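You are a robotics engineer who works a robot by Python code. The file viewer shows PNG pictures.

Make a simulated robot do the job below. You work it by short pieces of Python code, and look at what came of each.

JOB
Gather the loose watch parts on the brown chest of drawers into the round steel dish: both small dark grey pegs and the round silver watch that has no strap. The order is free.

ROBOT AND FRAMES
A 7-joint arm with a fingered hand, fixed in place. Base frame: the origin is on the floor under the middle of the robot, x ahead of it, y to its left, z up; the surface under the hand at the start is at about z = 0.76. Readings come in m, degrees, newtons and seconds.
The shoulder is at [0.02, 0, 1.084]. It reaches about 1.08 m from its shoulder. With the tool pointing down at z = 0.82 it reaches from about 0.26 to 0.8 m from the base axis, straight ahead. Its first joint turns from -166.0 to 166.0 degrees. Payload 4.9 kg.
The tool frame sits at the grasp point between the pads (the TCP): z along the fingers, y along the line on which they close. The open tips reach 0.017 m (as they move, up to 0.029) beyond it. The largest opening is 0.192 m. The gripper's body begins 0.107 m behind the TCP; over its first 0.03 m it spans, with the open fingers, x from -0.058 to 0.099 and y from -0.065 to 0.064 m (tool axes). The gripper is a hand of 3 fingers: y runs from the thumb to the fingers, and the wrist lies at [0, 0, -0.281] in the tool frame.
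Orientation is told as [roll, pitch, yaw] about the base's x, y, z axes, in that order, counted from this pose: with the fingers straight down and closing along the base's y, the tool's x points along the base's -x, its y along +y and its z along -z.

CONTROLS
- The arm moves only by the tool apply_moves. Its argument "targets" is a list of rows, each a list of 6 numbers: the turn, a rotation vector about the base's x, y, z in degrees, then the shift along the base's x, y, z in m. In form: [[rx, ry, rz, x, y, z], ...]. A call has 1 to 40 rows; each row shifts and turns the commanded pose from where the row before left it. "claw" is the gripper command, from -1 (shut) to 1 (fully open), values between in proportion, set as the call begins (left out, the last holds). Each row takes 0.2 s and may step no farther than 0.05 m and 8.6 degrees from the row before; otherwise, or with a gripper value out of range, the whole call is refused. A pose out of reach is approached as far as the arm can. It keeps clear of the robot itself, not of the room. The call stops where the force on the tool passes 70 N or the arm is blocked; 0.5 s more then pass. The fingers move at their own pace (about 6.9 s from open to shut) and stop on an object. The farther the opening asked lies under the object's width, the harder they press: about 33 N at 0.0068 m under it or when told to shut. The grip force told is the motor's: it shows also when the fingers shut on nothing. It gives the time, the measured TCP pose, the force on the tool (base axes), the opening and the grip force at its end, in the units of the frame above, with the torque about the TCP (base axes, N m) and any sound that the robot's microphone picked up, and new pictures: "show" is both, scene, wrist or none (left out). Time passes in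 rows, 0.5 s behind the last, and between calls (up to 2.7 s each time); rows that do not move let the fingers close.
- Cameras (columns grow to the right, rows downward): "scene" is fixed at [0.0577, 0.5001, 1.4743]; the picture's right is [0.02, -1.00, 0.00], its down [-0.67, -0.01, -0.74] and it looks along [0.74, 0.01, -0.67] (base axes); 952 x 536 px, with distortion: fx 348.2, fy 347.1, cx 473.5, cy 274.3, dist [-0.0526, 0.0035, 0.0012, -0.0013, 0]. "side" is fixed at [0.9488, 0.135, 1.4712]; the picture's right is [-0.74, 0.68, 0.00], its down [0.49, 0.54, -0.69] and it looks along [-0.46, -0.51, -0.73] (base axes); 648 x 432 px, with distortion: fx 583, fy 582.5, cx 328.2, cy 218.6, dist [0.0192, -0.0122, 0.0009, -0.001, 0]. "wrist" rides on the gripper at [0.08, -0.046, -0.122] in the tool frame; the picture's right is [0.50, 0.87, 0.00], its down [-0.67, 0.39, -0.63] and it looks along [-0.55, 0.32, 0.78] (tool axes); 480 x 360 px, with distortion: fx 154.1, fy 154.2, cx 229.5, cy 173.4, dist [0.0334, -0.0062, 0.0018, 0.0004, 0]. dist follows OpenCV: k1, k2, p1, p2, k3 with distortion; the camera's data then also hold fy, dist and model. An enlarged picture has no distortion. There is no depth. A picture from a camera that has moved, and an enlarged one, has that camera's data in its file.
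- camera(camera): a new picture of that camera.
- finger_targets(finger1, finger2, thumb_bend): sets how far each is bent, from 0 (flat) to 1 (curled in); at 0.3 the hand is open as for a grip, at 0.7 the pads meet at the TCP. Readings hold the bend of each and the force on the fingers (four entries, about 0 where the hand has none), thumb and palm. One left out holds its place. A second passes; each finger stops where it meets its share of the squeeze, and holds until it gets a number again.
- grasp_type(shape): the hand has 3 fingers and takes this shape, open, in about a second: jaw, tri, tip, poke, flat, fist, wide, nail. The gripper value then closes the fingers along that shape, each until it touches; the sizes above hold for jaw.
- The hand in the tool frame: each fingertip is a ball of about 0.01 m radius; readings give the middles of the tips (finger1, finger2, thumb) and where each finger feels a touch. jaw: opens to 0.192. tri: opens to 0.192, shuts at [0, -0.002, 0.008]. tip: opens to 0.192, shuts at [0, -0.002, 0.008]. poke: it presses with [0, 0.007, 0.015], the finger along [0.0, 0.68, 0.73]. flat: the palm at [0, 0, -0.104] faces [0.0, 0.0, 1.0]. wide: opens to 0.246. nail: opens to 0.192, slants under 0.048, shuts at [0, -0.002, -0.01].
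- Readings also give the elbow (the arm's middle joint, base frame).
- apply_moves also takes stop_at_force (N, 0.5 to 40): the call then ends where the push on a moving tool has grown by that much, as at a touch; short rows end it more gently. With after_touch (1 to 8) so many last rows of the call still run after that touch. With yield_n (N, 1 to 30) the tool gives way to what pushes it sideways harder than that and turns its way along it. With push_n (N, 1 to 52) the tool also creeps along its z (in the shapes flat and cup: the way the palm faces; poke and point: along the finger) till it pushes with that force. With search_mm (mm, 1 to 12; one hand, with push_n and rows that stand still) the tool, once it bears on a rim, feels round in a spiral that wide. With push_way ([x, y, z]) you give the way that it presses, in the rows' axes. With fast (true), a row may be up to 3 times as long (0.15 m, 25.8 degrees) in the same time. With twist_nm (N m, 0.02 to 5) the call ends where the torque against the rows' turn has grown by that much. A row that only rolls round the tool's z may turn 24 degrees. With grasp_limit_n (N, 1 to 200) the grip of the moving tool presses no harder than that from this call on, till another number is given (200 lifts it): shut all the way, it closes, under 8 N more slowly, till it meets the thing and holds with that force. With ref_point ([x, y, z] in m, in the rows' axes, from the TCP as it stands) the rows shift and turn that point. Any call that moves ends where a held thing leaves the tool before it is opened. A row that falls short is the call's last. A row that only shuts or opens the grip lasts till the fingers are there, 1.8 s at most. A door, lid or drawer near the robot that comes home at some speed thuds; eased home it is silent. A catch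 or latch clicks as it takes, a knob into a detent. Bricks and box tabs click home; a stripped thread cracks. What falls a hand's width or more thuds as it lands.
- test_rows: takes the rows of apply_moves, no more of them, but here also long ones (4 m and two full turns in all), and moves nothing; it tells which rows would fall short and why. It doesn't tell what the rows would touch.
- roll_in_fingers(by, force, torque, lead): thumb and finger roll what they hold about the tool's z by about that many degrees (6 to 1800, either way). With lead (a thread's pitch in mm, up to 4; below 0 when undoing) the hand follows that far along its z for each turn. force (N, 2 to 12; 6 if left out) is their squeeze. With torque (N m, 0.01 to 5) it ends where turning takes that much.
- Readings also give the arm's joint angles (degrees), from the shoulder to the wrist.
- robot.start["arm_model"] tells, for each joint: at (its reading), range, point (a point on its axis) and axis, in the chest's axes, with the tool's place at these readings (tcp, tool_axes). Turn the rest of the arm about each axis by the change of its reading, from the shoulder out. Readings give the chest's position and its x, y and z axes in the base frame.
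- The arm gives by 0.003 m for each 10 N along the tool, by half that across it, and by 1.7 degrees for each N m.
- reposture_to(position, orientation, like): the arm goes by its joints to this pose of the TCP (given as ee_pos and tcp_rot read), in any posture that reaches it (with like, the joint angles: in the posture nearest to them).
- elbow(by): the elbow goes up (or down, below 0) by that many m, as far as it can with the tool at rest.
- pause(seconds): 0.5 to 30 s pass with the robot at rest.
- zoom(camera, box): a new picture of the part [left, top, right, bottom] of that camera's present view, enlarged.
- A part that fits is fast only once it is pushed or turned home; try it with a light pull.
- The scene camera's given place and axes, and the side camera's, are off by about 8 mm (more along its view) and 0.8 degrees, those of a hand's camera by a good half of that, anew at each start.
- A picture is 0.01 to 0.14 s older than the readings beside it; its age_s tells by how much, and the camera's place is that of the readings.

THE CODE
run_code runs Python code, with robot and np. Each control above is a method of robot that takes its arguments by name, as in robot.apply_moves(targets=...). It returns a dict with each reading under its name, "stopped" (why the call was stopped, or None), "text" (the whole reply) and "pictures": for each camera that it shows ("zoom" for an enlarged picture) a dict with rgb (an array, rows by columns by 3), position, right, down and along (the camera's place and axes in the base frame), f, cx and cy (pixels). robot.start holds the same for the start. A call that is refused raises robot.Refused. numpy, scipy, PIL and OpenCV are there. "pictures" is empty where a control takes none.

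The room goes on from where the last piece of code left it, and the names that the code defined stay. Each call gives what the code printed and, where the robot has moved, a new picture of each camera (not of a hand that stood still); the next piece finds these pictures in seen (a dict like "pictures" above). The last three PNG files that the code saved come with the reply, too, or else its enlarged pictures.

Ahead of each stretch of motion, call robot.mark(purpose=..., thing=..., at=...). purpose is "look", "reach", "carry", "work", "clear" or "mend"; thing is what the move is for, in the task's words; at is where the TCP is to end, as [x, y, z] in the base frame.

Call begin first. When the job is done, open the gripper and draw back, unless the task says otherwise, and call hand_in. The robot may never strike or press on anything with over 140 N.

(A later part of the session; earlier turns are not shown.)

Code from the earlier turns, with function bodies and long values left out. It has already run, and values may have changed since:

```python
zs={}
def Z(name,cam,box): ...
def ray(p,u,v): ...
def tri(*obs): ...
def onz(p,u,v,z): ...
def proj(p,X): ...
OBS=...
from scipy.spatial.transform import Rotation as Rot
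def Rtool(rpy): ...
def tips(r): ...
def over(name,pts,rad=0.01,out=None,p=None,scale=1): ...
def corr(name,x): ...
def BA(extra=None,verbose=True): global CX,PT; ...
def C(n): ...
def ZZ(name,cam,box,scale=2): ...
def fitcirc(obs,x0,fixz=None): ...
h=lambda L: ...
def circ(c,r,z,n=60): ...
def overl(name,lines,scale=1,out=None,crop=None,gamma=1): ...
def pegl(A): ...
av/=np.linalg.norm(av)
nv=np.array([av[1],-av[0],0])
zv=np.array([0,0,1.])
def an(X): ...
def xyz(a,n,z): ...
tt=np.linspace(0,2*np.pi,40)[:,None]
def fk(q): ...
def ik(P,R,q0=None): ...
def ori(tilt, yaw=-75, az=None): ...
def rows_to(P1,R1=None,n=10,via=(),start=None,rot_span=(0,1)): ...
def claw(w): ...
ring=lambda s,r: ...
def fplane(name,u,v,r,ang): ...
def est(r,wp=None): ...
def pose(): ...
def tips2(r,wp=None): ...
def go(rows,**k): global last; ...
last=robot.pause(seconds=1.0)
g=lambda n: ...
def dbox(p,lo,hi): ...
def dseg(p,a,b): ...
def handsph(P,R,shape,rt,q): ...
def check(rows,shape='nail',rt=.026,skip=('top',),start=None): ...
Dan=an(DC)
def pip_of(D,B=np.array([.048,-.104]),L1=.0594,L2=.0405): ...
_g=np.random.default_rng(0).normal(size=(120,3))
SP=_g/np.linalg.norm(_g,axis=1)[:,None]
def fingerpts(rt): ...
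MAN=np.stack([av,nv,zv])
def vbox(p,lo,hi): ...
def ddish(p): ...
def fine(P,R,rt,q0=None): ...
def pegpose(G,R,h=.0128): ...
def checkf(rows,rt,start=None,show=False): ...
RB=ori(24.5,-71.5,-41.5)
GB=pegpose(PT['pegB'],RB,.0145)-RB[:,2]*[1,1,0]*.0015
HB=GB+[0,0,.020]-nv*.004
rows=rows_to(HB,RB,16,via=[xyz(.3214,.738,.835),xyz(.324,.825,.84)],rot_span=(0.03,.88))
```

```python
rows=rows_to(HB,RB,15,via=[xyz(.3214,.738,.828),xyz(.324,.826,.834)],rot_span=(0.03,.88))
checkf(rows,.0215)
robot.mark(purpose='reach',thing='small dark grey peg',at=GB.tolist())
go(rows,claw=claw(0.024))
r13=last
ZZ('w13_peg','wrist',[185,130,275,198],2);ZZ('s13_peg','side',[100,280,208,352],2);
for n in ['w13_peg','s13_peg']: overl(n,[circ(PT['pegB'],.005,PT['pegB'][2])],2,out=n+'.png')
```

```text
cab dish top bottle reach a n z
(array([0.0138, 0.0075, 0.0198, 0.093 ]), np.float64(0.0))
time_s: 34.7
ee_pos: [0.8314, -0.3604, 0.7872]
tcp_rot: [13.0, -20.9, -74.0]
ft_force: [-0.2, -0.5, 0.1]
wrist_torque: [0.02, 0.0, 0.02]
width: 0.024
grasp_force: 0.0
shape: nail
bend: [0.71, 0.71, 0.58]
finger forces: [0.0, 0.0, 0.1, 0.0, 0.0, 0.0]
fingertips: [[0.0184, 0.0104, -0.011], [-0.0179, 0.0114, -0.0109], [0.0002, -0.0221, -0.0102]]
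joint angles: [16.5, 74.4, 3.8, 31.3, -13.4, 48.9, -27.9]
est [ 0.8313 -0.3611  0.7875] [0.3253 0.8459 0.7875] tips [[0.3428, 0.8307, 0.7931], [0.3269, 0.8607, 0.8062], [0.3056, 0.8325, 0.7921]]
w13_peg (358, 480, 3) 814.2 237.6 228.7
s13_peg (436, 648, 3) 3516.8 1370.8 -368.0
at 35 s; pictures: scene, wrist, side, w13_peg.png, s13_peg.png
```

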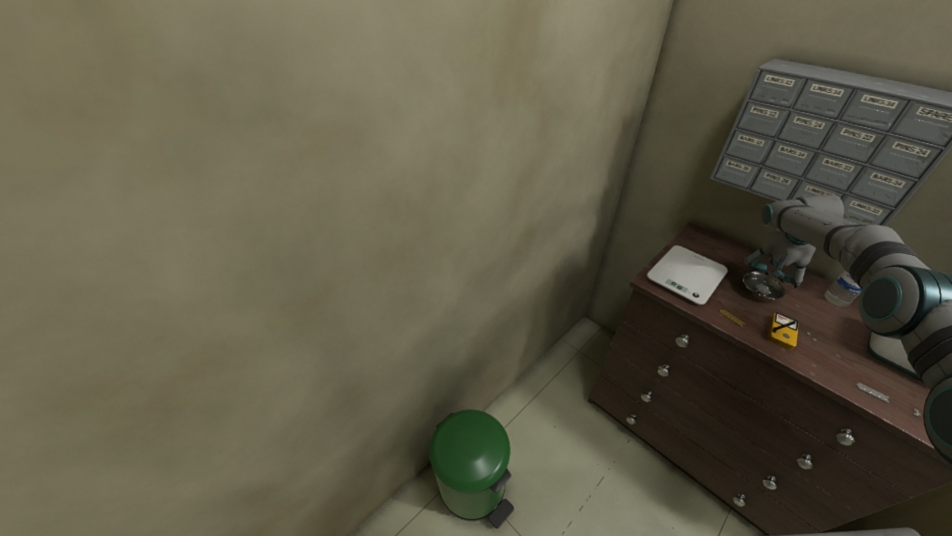

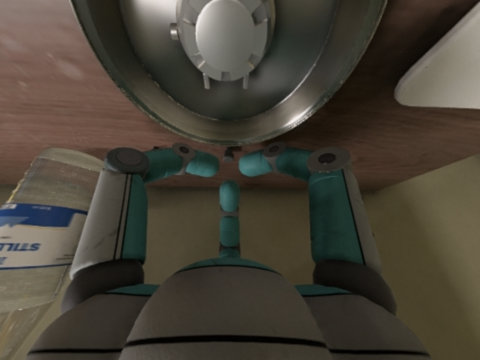

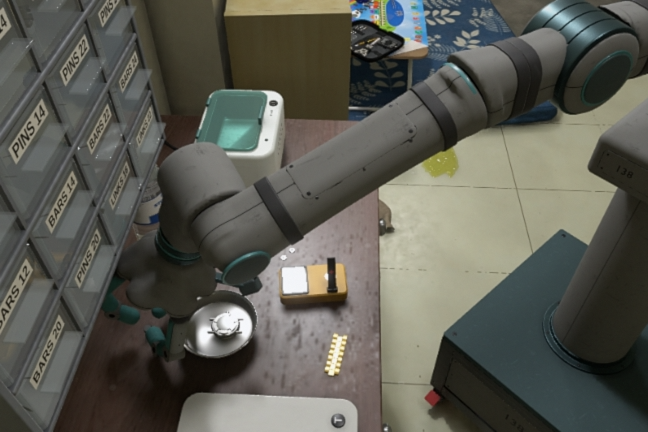

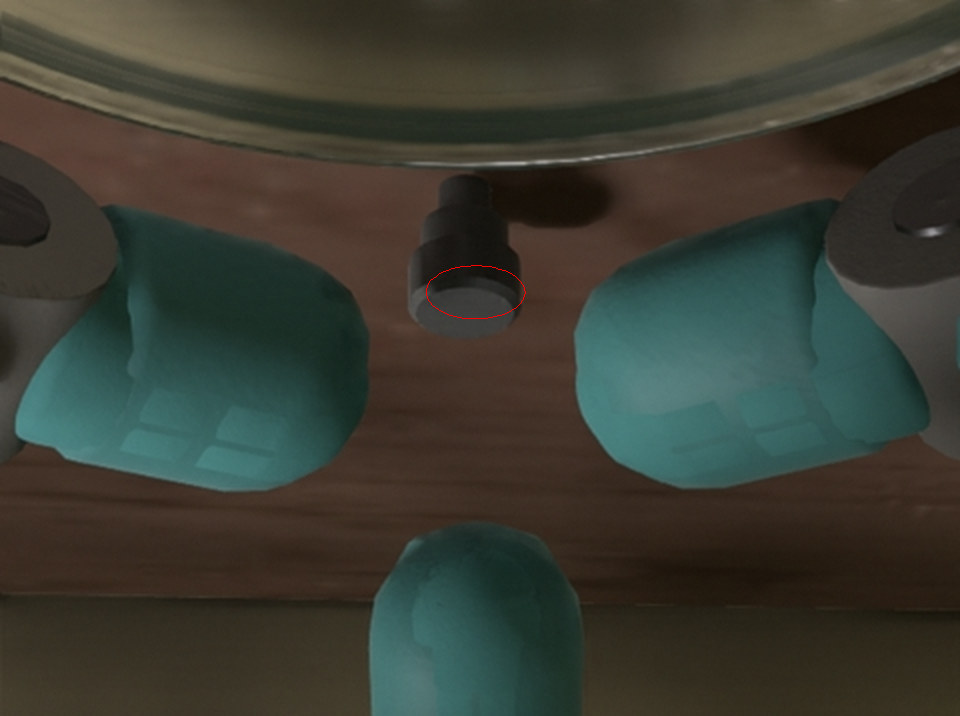

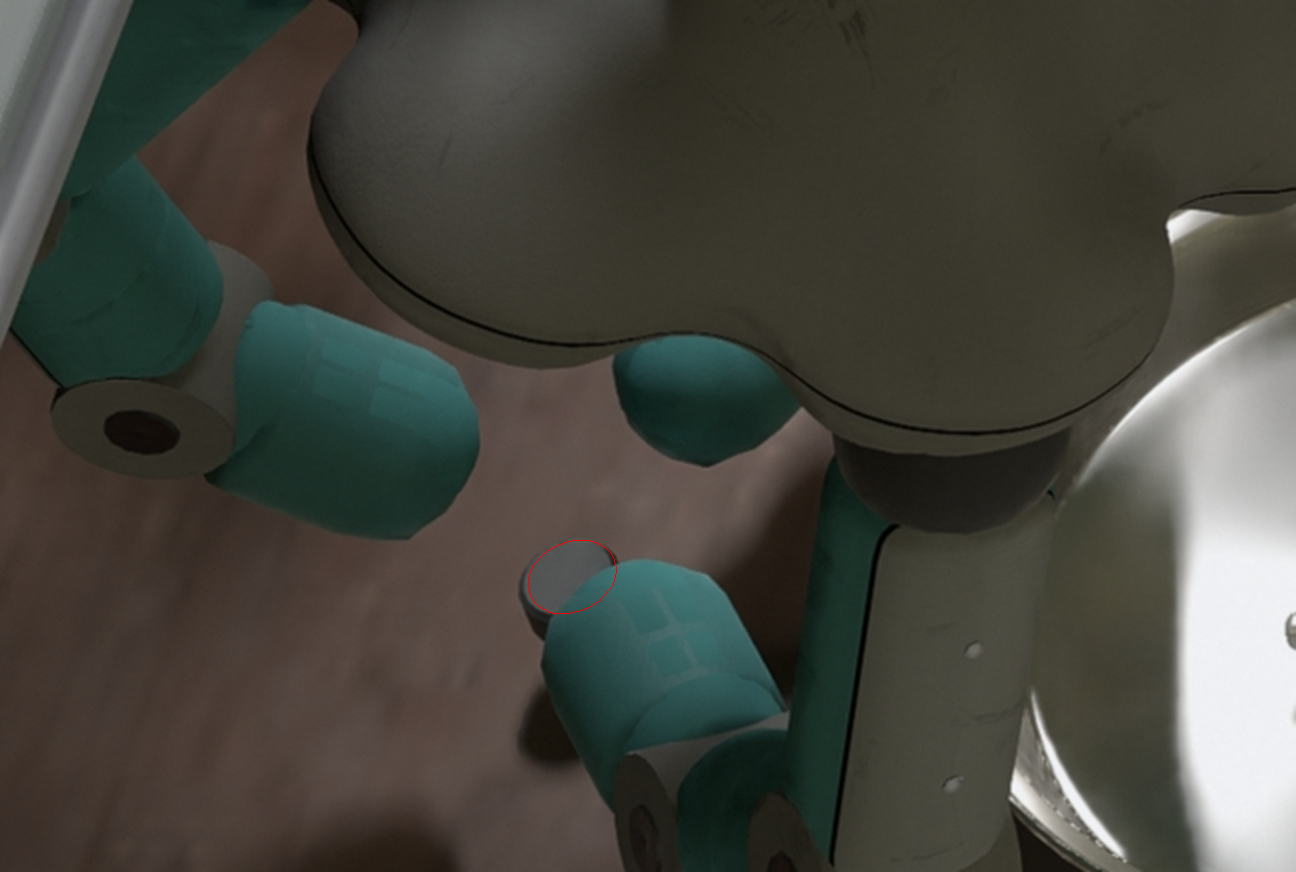

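```python
OBS['pegB'].append(('w13_peg',465/2,312/2,2.0))
OBS['pegBbase']=[('w13_peg',466/2,192/2,2.5),('s_pegs',271,383,3)]
def ex(p): return [(p['pegBbase'][2]-.7611)/.0006,(p['pegA'][2]-p['pegB'][2])/.0005,*((p['pegB']-p['pegBbase'])[:2]/.0002)]
BA(ex,verbose=False)
for k in ['pegA','pegB','pegBbase','dishc','cell1','L16','cabLR']: print(k,PT[k].round(4),an(PT[k]))
print('wrist only',an(onz(C('w13_peg'),465/2,312/2,.7757)),an(onz(C('w13_peg'),466/2,192/2,.7611)))
T=tips2(r13,zs['w13_peg'])
over('s13_peg',T,p=C('s13_peg'),scale=2);over('w13_peg',T,p=C('w13_peg'),scale=2)
print(fplane('s13_peg',141/2,431/2,r13,150))
```

```text
cost 25.0545812467208 154 72
[-3.7  2.1 -3.4] [ 0.2  -0.99  0.99]
[ 1.8 -7.5 -5.2] [-0.48 -0.08 -0.46]
[ 1.8 -0.6 -4.8] [-0.22 -0.54  0.03]
pegA [ 0.7782 -0.4217  0.7747] [0.2449 0.8505 0.7747]
pegB [ 0.8324 -0.3638  0.7753] [0.3242 0.8486 0.7753]
pegBbase [ 0.8325 -0.3638  0.7611] [0.3242 0.8487 0.7611]
dishc [ 0.7585 -0.2962  0.7738] [0.3205 0.7486 0.7738]
cell1 [ 0.5854 -0.3463  0.7628] [0.1635 0.6603 0.7628]
L16 [ 0.8126 -0.3334  1.0601] [0.3319 0.8132 1.0601]
cabLR [ 0.7095 -0.4353  1.0064] [0.187  0.8112 1.0064]
wrist only [0.3241 0.849  0.7757] [0.3241 0.8487 0.7611]
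[ 0.0488 -0.0183]
at 35 s; pictures: s13_peg_o.png, w13_peg_o.png
```

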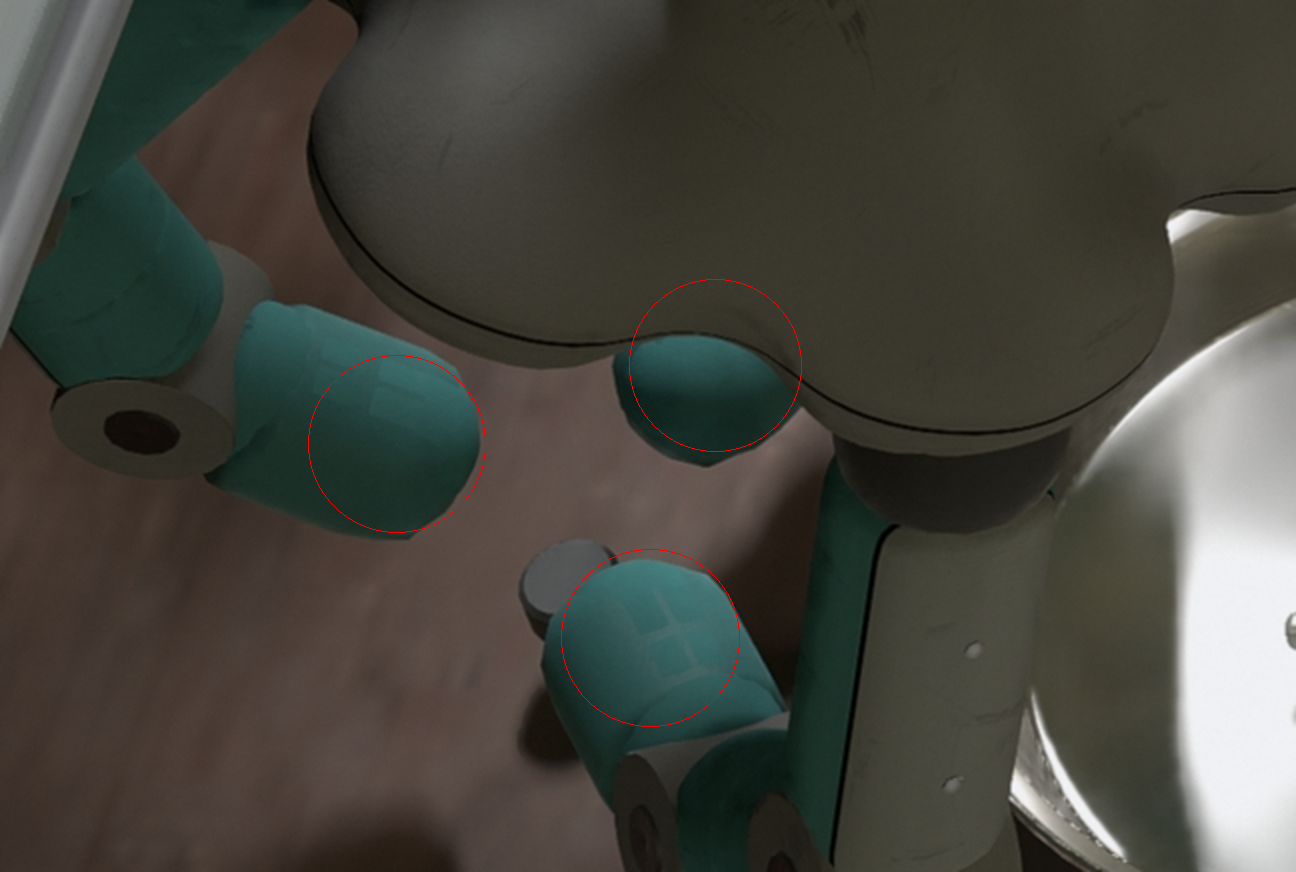

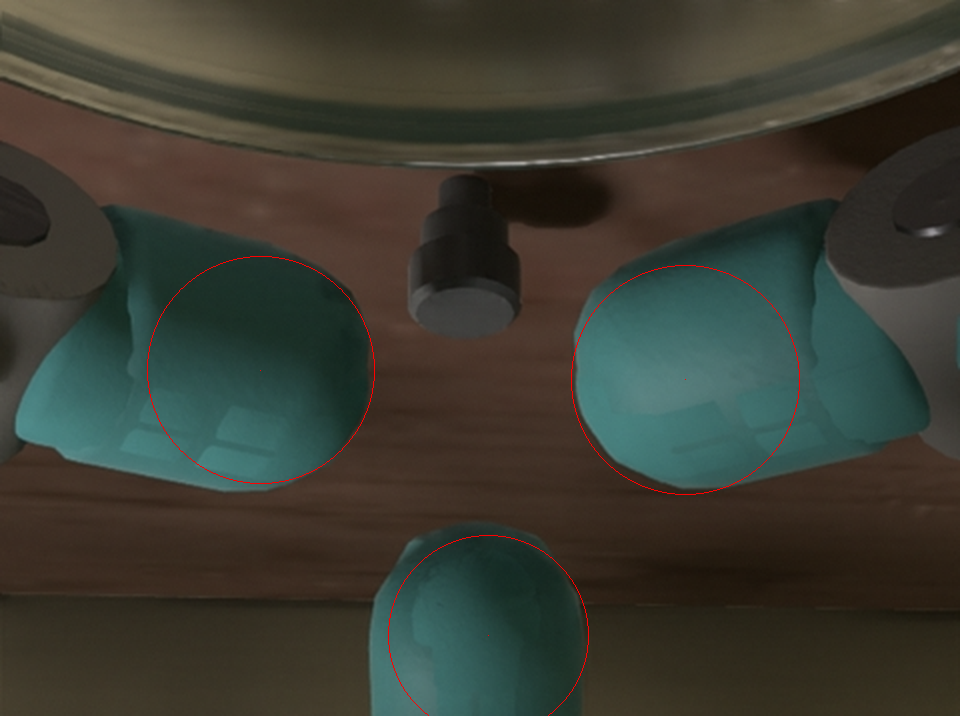

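```python
GB=pegpose(PT['pegB'],RB,.0130)-nv*.0012
print(an(GB),fine(GB,RB,.022))
robot.mark(purpose='reach',thing='small dark grey peg',at=GB.tolist())
go(rows_to(GB,RB,7,via=[GB+[0,0,.012]]),stop_at_force=2.5)
ZZ('w14_peg','wrist',[185,130,275,198],2);ZZ('s14_peg','side',[100,290,208,362],2);
```

```text
[0.3244 0.8516 0.7651] {'cab': np.float64(0.0123), 'dish': {'f1': 0.0106, 'f2': 0.0546, 'th': 0.0112}, 'top': {'f1': -0.0018, 'f2': 0.0118, 'th': -0.0018}, 'bot': np.float64(0.09), 'reach': np.float64(0.0), 'q': [17.0, 80.0, 1.0, 27.0, -13.0, 49.0, -29.0]}
time_s: 36.9
ee_pos: [0.8366, -0.367, 0.7652]
tcp_rot: [12.9, -20.9, -74.0]
ft_force: [0.1, -0.2, 0.8]
wrist_torque: [-0.01, 0.02, 0.0]
width: 0.0246
grasp_force: 0.1
shape: nail
bend: [0.71, 0.71, 0.58]
finger forces: [0.3, 0.1, 0.0, 0.0, 0.7, 0.0]
fingertips: [[0.0195, 0.0116, -0.0112], [-0.0179, 0.0114, -0.0109], [0.0, -0.0222, -0.011]]
touch: [[0.0255, 0.0072, -0.0026], -, [0.0054, -0.0249, -0.0016]]
joint angles: [16.9, 81.2, 0.5, 26.1, -12.9, 50.5, -28.9]
stopped in row 7: the force on the tool changed by as much as was asked; the commanded pose now lies on the row's line, as far along as the tool got
est [ 0.8356 -0.3677  0.7665] [0.3236 0.8537 0.7665] tips [[0.3426, 0.838, 0.7721], [0.3252, 0.8684, 0.7852], [0.3037, 0.84, 0.7719]]
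w14_peg (358, 480, 3) 814.2 237.6 228.7
s14_peg (436, 648, 3) 3516.8 1370.8 -428.0
at 37 s; pictures: scene, wrist, side, w14_peg.png, s14_peg.png
```

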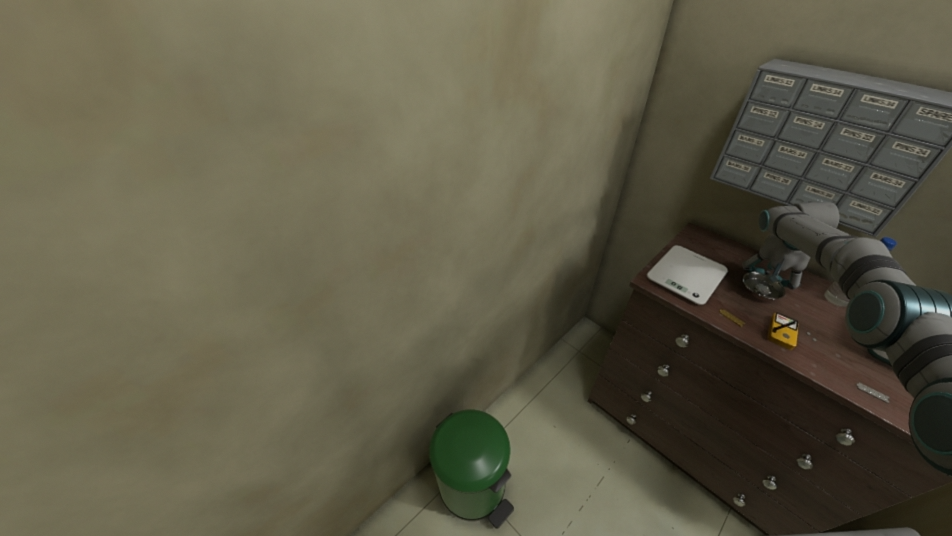

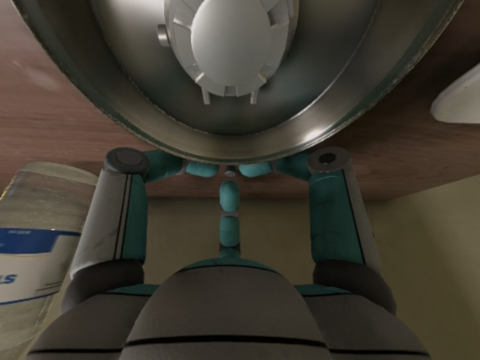

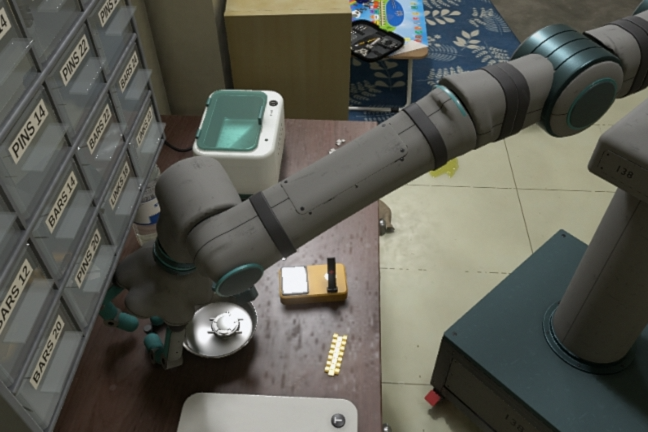

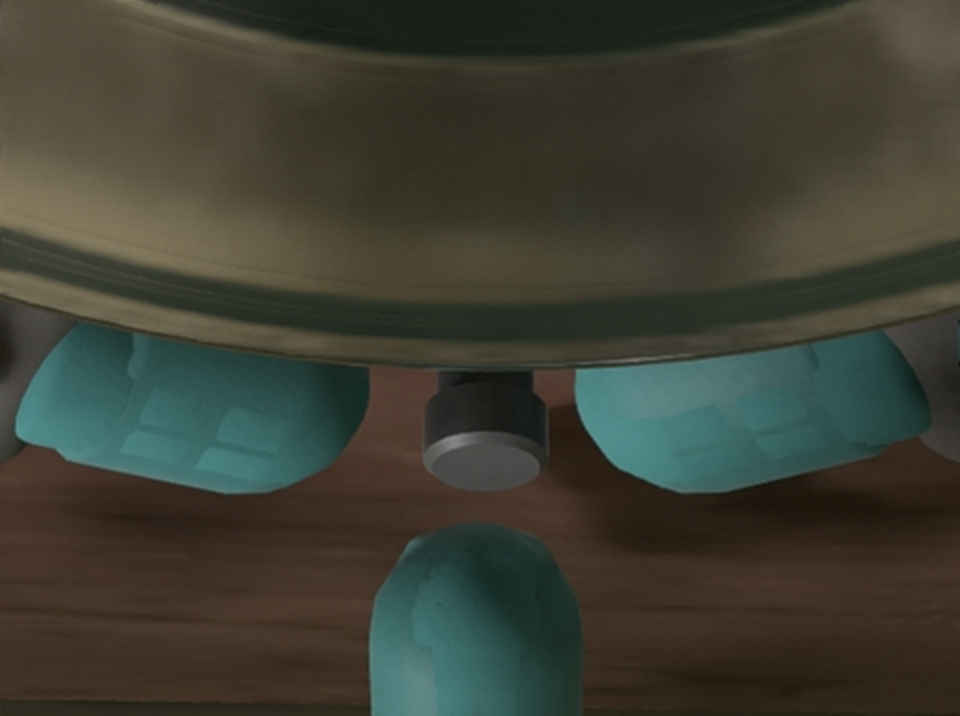

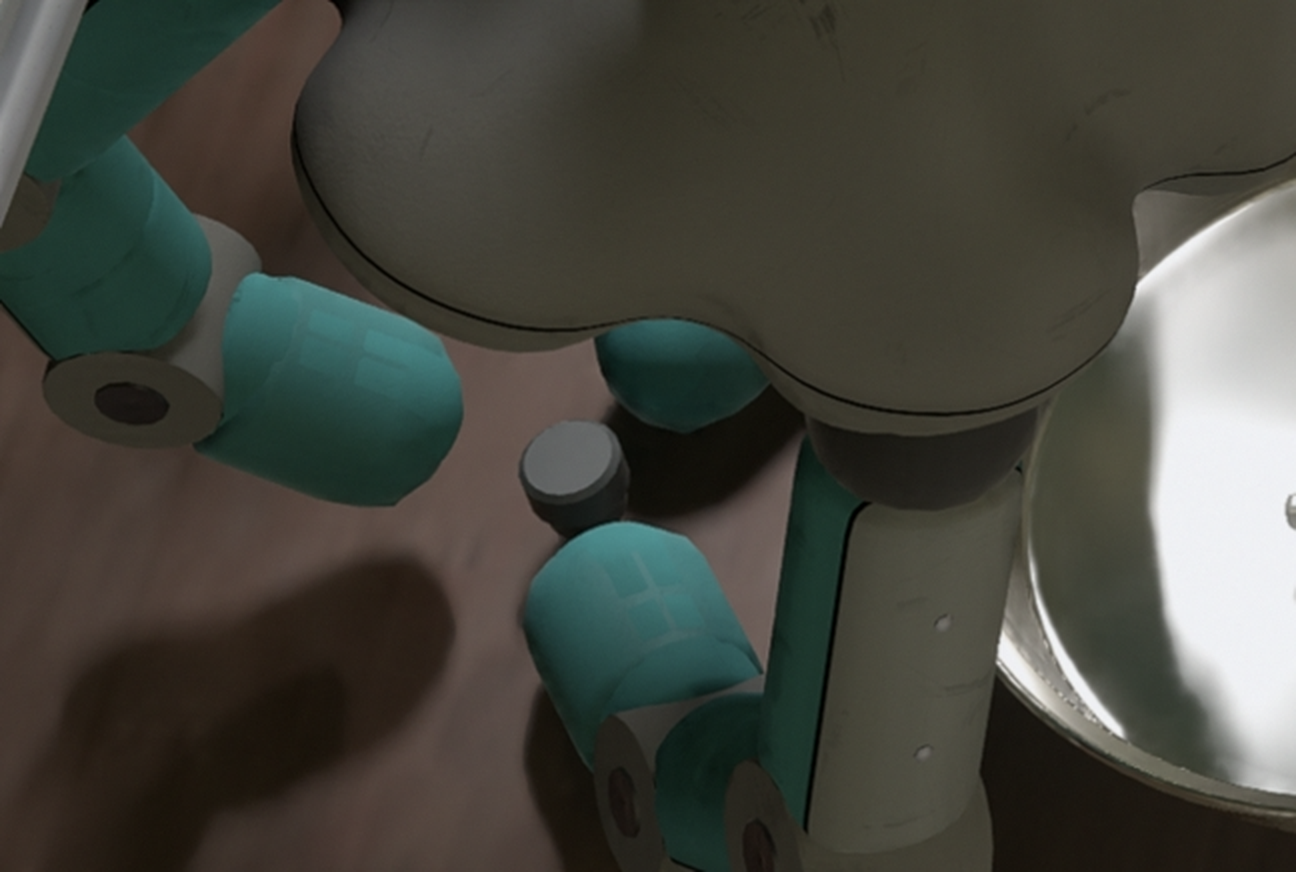

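```python
r14=last
d=av*.001-nv*.0015
P0,_=pose()
robot.mark(purpose='reach',thing='small dark grey peg',at=(P0+d+[0,0,-.002]).tolist())
go([[0,0,0,*(d*.6+[0,0,-.0008])],[0,0,0,*(d*.4+[0,0,-.0008])],[0,0,0,0,0,-.0005]]+[[0]*6]*4,claw=-1,grasp_limit_n=5)
ZZ('w15_peg','wrist',[185,130,275,198],2);ZZ('s15_peg','side',[100,290,208,362],2);
```

```text
time_s: 38.3
ee_pos: [0.8352, -0.3638, 0.7643]
tcp_rot: [13.0, -20.9, -74.0]
ft_force: [-0.9, 0.2, 2.1]
mean force: [-0.12, -0.08, 2.06]
wrist_torque: [0.08, 0.0, 0.02]
width: 0.0091
grasp_force: 5.2
shape: nail
bend: [0.74, 0.74, 0.62]
finger forces: [4.4, 4.0, 0.0, 0.0, 3.7, 0.0]
fingertips: [[0.0118, 0.007, -0.012], [-0.0129, 0.0056, -0.0113], [-0.0002, -0.0125, -0.011]]
touch: [[0.0054, 0.0029, -0.0102], [-0.0045, 0.0024, -0.0114], [0.0013, -0.0067, -0.0093]]
joint angles: [16.7, 79.6, 1.7, 27.5, -13.1, 49.5, -28.4]
est [ 0.8346 -0.364   0.7657] [0.3256 0.8504 0.7657] tips [[0.3369, 0.8387, 0.7739], [0.3243, 0.8585, 0.7818], [0.3141, 0.8409, 0.7732]]
w15_peg (358, 480, 3) 814.2 237.6 228.7
s15_peg (436, 648, 3) 3516.8 1370.8 -428.0
at 38 s; pictures: scene, wrist, side, w15_peg.png, s15_peg.png
```

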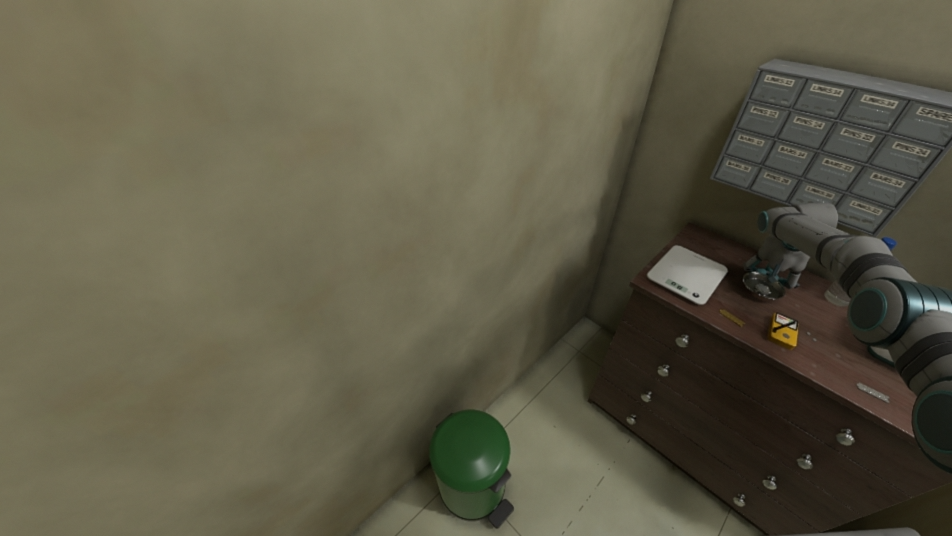

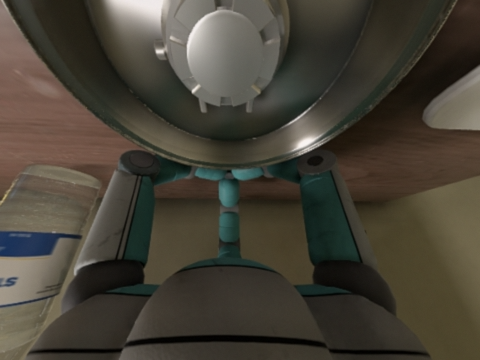

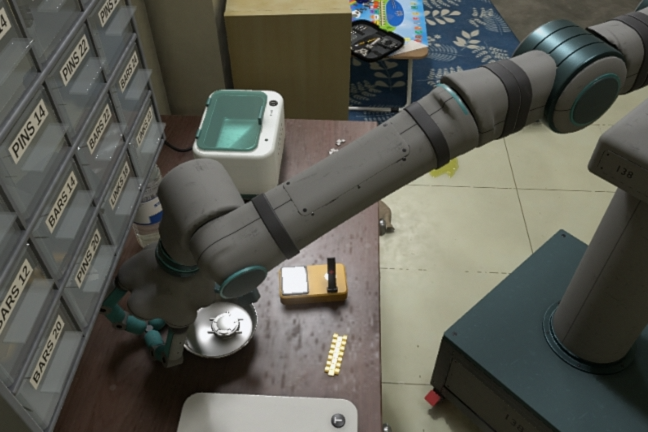

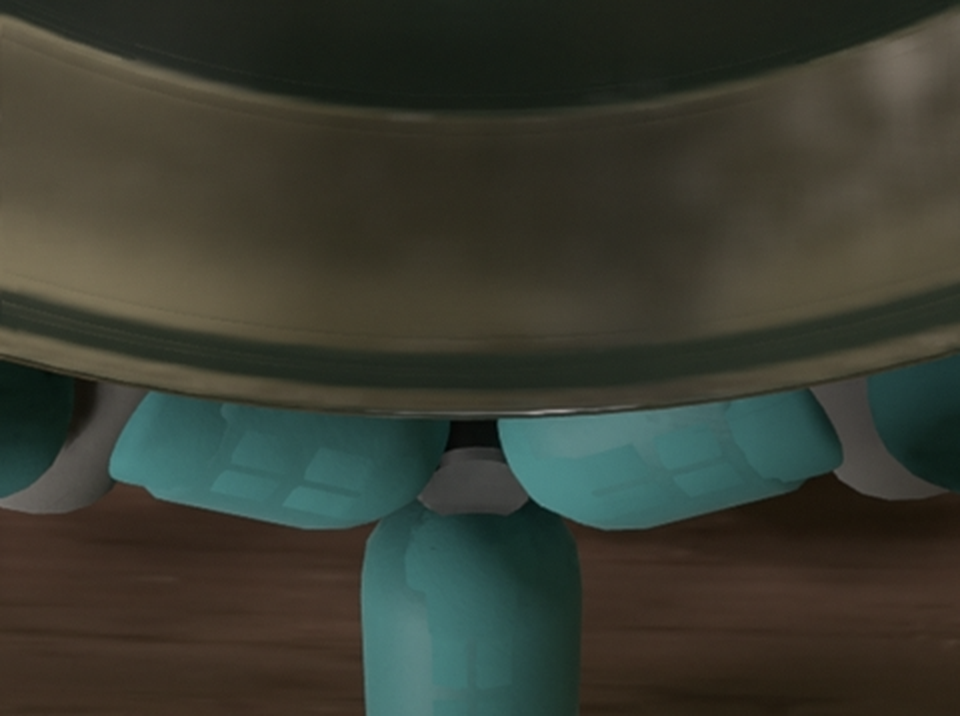

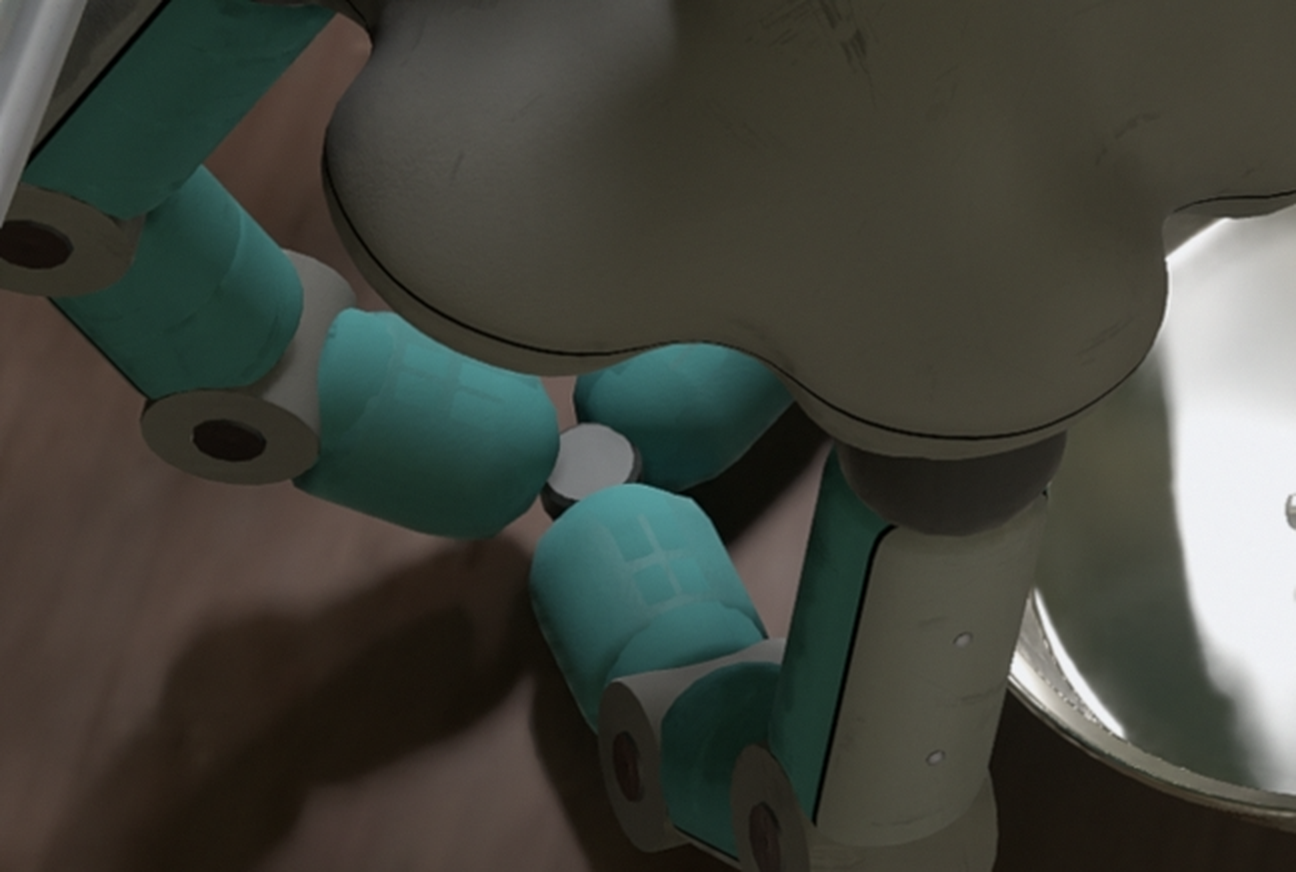

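```python
Wan=an(onz(C('w12_dish'),413/2,350/2,.7862));print(Wan,an(onz(C('c12_dish'),337,316,.7862)))
def dcyl(p,c,r,zt): return np.hypot(np.maximum(np.hypot(p[:,0]-c[0],p[:,1]-c[1])-r,0),np.maximum(p[:,2]-zt,0))
EXTRA=[]
def lowest(da,dn,R,rts=(.013,.0185),m=.002):
    Fs=np.vstack([v for rt in rts for v in fingerpts(rt).values()])@R.T
    for z in np.arange(.772,.81,.001):
        P=xyz(Dan[0]+da,Dan[1]+dn,z);p=(P+Fs)@MAN.T
        d=min([ddish(p).min(),dcyl(p,Wan,.0195,.7855).min(),p[:,2].min()-.774]+[vbox(p,[Wan[0]+s*.0105-.002,Wan[1],.7],[Wan[0]+s*.0105+.002,Wan[1]+.024,.782]).min() for s in (-1,1)]+[f(p).min() for f in EXTRA])
        # nothing may reach through the wall
        rr=np.hypot(p[:,0]-Dan[0],p[:,1]-Dan[1])
        if d>m and not ((abs(rr-.052)<.003)&(p[:,2]<.791)).any(): return round(z,3)
for tl in (10,14,18,22):
  print(tl,[(da,dn,float(lowest(da,dn,ori(tl,-71.5)))) for da in (0,.010,.016) for dn in (.020,.024,.028)])
```

```text
[0.3199 0.7372 0.7862] [0.3202 0.742  0.7862]
10 [(0, 0.02, 0.788), (0, 0.024, 0.785), (0, 0.028, 0.787), (0.01, 0.02, 0.789), (0.01, 0.024, 0.788), (0.01, 0.028, 0.788), (0.016, 0.02, 0.79), (0.016, 0.024, 0.789), (0.016, 0.028, 0.788)]
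14 [(0, 0.02, 0.789), (0, 0.024, 0.786), (0, 0.028, 0.786), (0.01, 0.02, 0.79), (0.01, 0.024, 0.789), (0.01, 0.028, 0.787), (0.016, 0.02, 0.791), (0.016, 0.024, 0.79), (0.016, 0.028, 0.79)]
18 [(0, 0.02, 0.79), (0, 0.024, 0.788), (0, 0.028, 0.787), (0.01, 0.02, 0.791), (0.01, 0.024, 0.79), (0.01, 0.028, 0.789), (0.016, 0.02, 0.793), (0.016, 0.024, 0.793), (0.016, 0.028, 0.792)]
22 [(0, 0.02, 0.791), (0, 0.024, 0.789), (0, 0.028, 0.788), (0.01, 0.02, 0.793), (0.01, 0.024, 0.792), (0.01, 0.028, 0.791), (0.016, 0.02, 0.796), (0.016, 0.024, 0.795), (0.016, 0.028, 0.795)]
at 38 s; pictures: none, as the robot has not moved
```

```python
Wan[1]=0.739
RD=ori(12,-64);z=lowest(.007,.025,RD);print(z)
PD=xyz(Dan[0]+.007,Dan[1]+.025,z)
P0,_=pose()
rows=rows_to(PD,RD,18,via=[P0+[0,0,.045],xyz(.326,.82,.835),PD+[0,0,.04]],rot_span=(.38,.97))
checkf(rows,.013,show=True);print(robot.test_rows(targets=rows)['text'])
```

```text
0.787
cab dish top bottle reach a n z
[[0.0117 0.0095 0.0043 0.094  0.     0.3256 0.8503 0.7693]
 [0.0112 0.0113 0.0099 0.095  0.     0.3256 0.8499 0.775 ]
 [0.012  0.0141 0.0169 0.095  0.     0.3256 0.8487 0.782 ]
 [0.0141 0.0157 0.0247 0.096  0.     0.3256 0.8465 0.7898]
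 [0.0175 0.0157 0.0326 0.098  0.     0.3257 0.8429 0.7977]
 [0.0196 0.0161 0.0401 0.101  0.     0.3258 0.8378 0.8052]
 [0.0196 0.0187 0.0465 0.105  0.     0.326  0.8313 0.8116]
 [0.023  0.0231 0.0516 0.11   0.     0.3262 0.8236 0.8165]
 [0.0279 0.0252 0.0548 0.115  0.     0.3264 0.815  0.8196]
 [0.0311 0.0264 0.056  0.119  0.     0.3267 0.8062 0.8206]
 [0.034  0.0277 0.0552 0.124  0.     0.327  0.7976 0.8196]
 [0.0362 0.028  0.0525 0.128  0.     0.3272 0.79   0.8167]
 [0.0377 0.0255 0.0483 0.131  0.     0.3274 0.7837 0.8122]
 [0.0391 0.0213 0.043  0.132  0.     0.3276 0.7791 0.8067]
 [0.0358 0.0172 0.0373 0.133  0.     0.3277 0.776  0.8007]
 [0.0323 0.013  0.0317 0.133  0.     0.3278 0.7744 0.795 ]
 [0.0295 0.0092 0.0271 0.133  0.     0.3278 0.7737 0.7902]
 [0.0287 0.0062 0.0239 0.133  0.     0.3278 0.7736 0.787 ]]
every row is in reach
fingertips at the last pose, as now bent (base frame): [[0.78, -0.293, 0.794], [0.79, -0.315, 0.798], [0.768, -0.313, 0.794]]
at 38 s; pictures: scene, wrist, side
```

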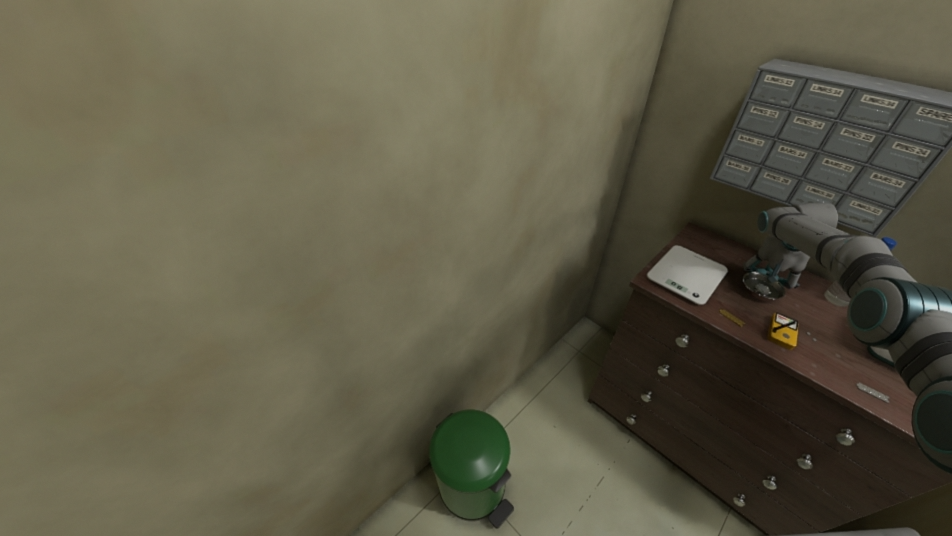

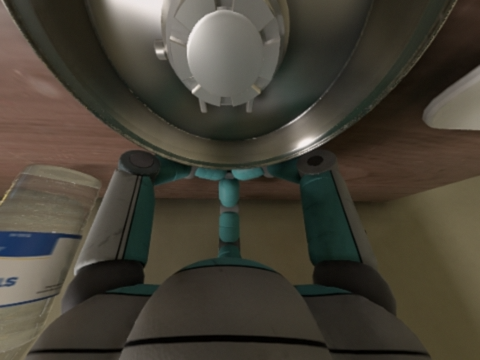

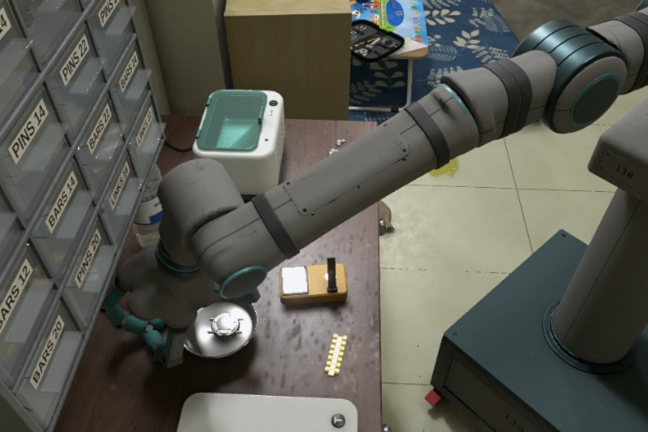

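```python
PD=xyz(Dan[0]+.007,Dan[1]+.0265,.7865)
rows=rows_to(PD,RD,16,via=[P0+[0,0,.04],xyz(.326,.82,.828),PD+[0,0,.035]],rot_span=(.38,.97))
checkf(rows,.013)
robot.mark(purpose='carry',thing='small dark grey peg',at=PD.tolist())
go(rows)
ZZ('w16_peg','wrist',[160,100,300,205],2);ZZ('s16_peg','side',[150,280,270,360],2);
```

```text
cab dish top bottle reach a n z
(array([0.0113, 0.0051, 0.0044, 0.094 ]), np.float64(0.0))
time_s: 42.0
ee_pos: [0.7823, -0.3098, 0.7843]
tcp_rot: [6.3, -10.6, -64.6]
ft_force: [0.3, 0.2, -0.2]
wrist_torque: [0.03, -0.02, -0.01]
width: 0.0092
grasp_force: 3.4
shape: nail
bend: [0.74, 0.74, 0.62]
finger forces: [2.8, 2.3, 0.1, 0.1, 2.8, 0.1]
fingertips: [[0.0118, 0.007, -0.012], [-0.012, 0.0072, -0.011], [-0.0002, -0.0125, -0.011]]
touch: [[0.0051, 0.0028, -0.0103], [-0.0049, 0.0026, -0.0114], [0.0008, -0.0068, -0.0099]]
joint angles: [16.1, 67.0, 6.1, 38.1, -4.3, 57.0, -40.1]
est [ 0.7821 -0.3096  0.7849] [0.3275 0.7747 0.7849] tips [[0.3376, 0.7636, 0.7952], [0.3298, 0.7858, 0.7986], [0.3152, 0.7686, 0.7943]]
w16_peg (358, 480, 3) 528.5 238.4 250.3
s16_peg (436, 648, 3) 3159.0 962.7 -330.6
at 42 s; pictures: scene, wrist, side, w16_peg.png, s16_peg.png
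```

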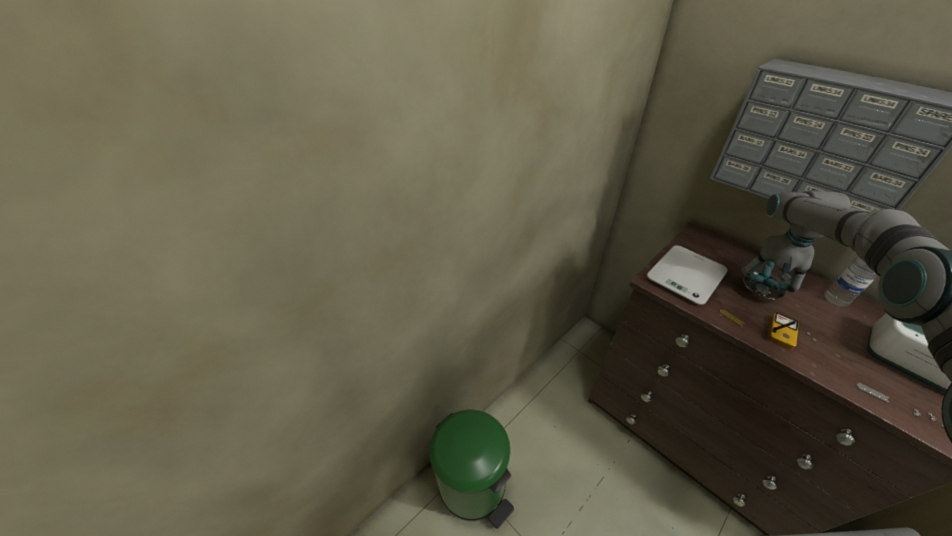

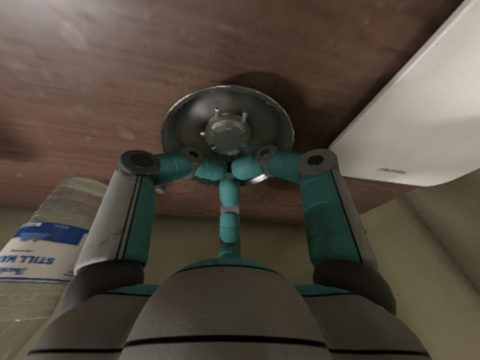

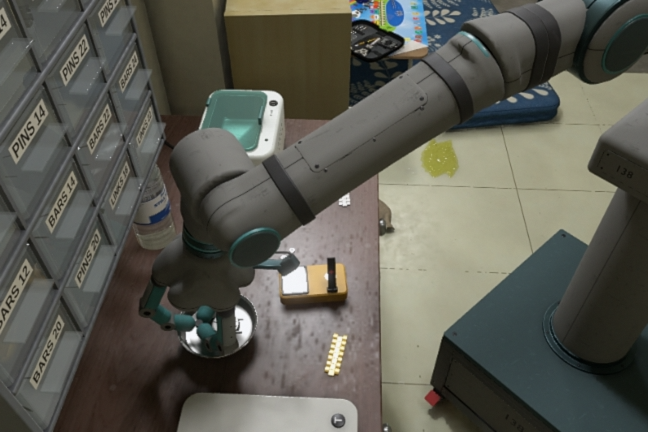

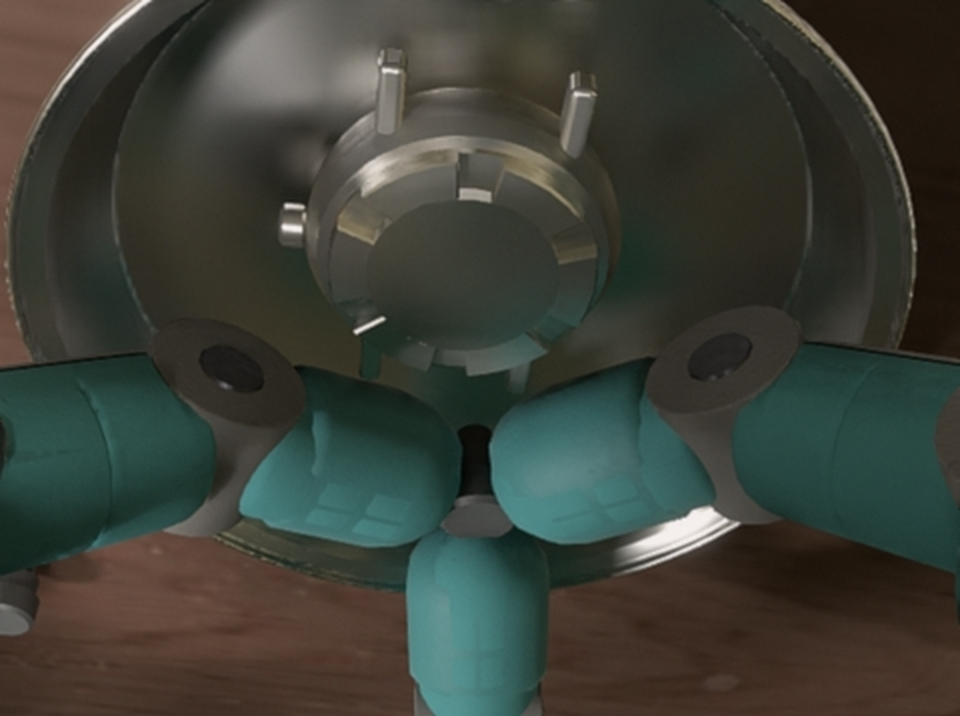

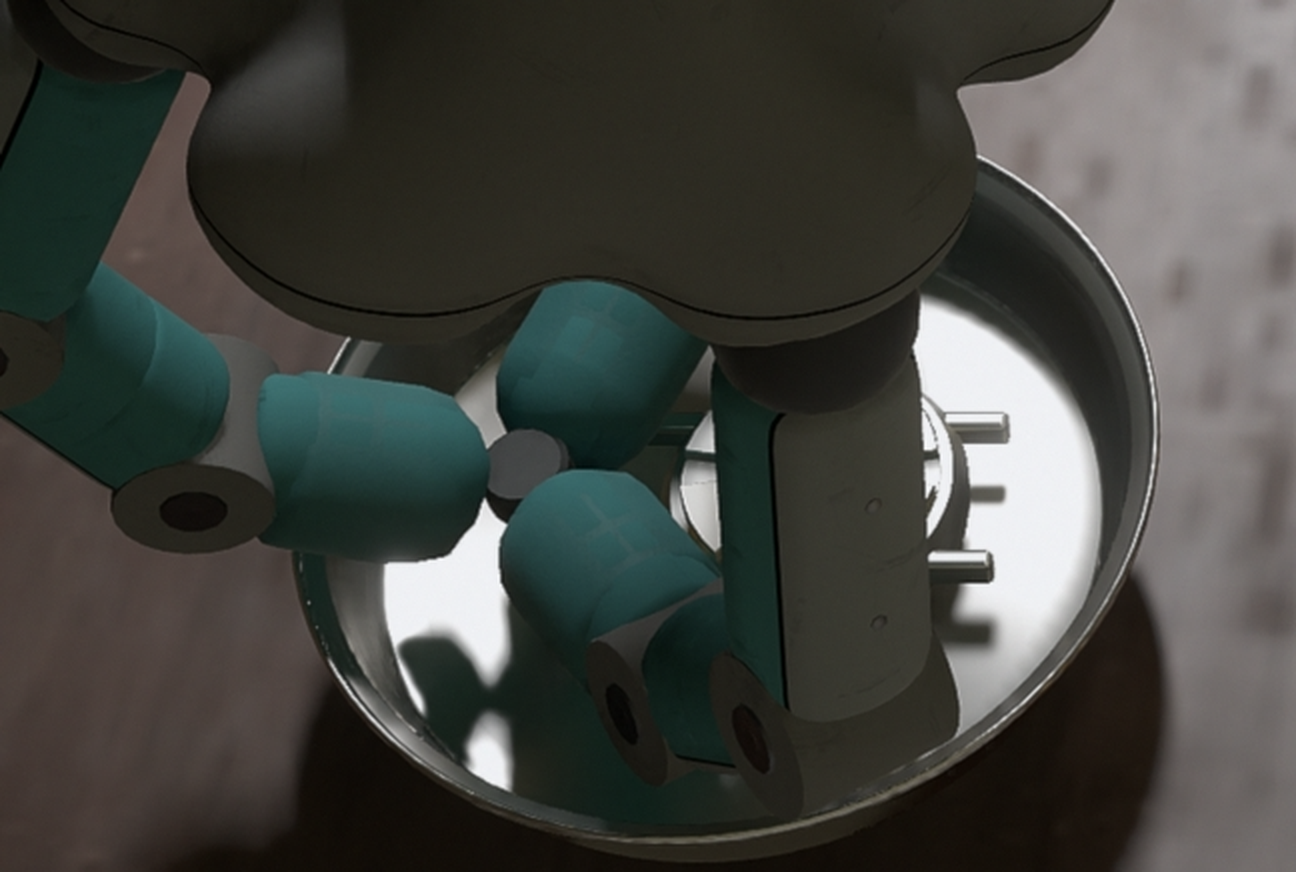

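```python
P0,_=pose()
robot.mark(purpose='clear',thing='small dark grey peg',at=P0.tolist())
go([[0]*6]*2,claw=claw(0.019))
ZZ('w17_peg','wrist',[160,100,300,205],2);ZZ('s17_peg','side',[150,280,270,360],2);
```

```text
time_s: 43.1
ee_pos: [0.7822, -0.3097, 0.7841]
tcp_rot: [6.3, -10.6, -64.6]
ft_force: [0.4, -0.5, 0.4]
mean force: [0.09, 0.04, -0.01]
wrist_torque: [0.02, -0.03, 0.01]
width: 0.0194
grasp_force: 0.1
shape: nail
bend: [0.72, 0.72, 0.59]
finger forces: [0.1, 0.0, 0.1, 0.1, 0.1, 0.1]
fingertips: [[0.0157, 0.0095, -0.0102], [-0.0158, 0.0093, -0.0111], [0.0005, -0.019, -0.0111]]
joint angles: [16.1, 66.9, 6.1, 38.2, -4.3, 57.0, -40.1]
est [ 0.7819 -0.3095  0.785 ] [0.3275 0.7746 0.785 ] tips [[0.3413, 0.761, 0.7931], [0.3304, 0.7898, 0.7998], [0.3093, 0.7657, 0.7937]]
w17_peg (358, 480, 3) 528.5 238.4 250.3
s17_peg (436, 648, 3) 3159.0 962.7 -330.6
at 43 s; pictures: scene, wrist, side, w17_peg.png, s17_peg.png
```

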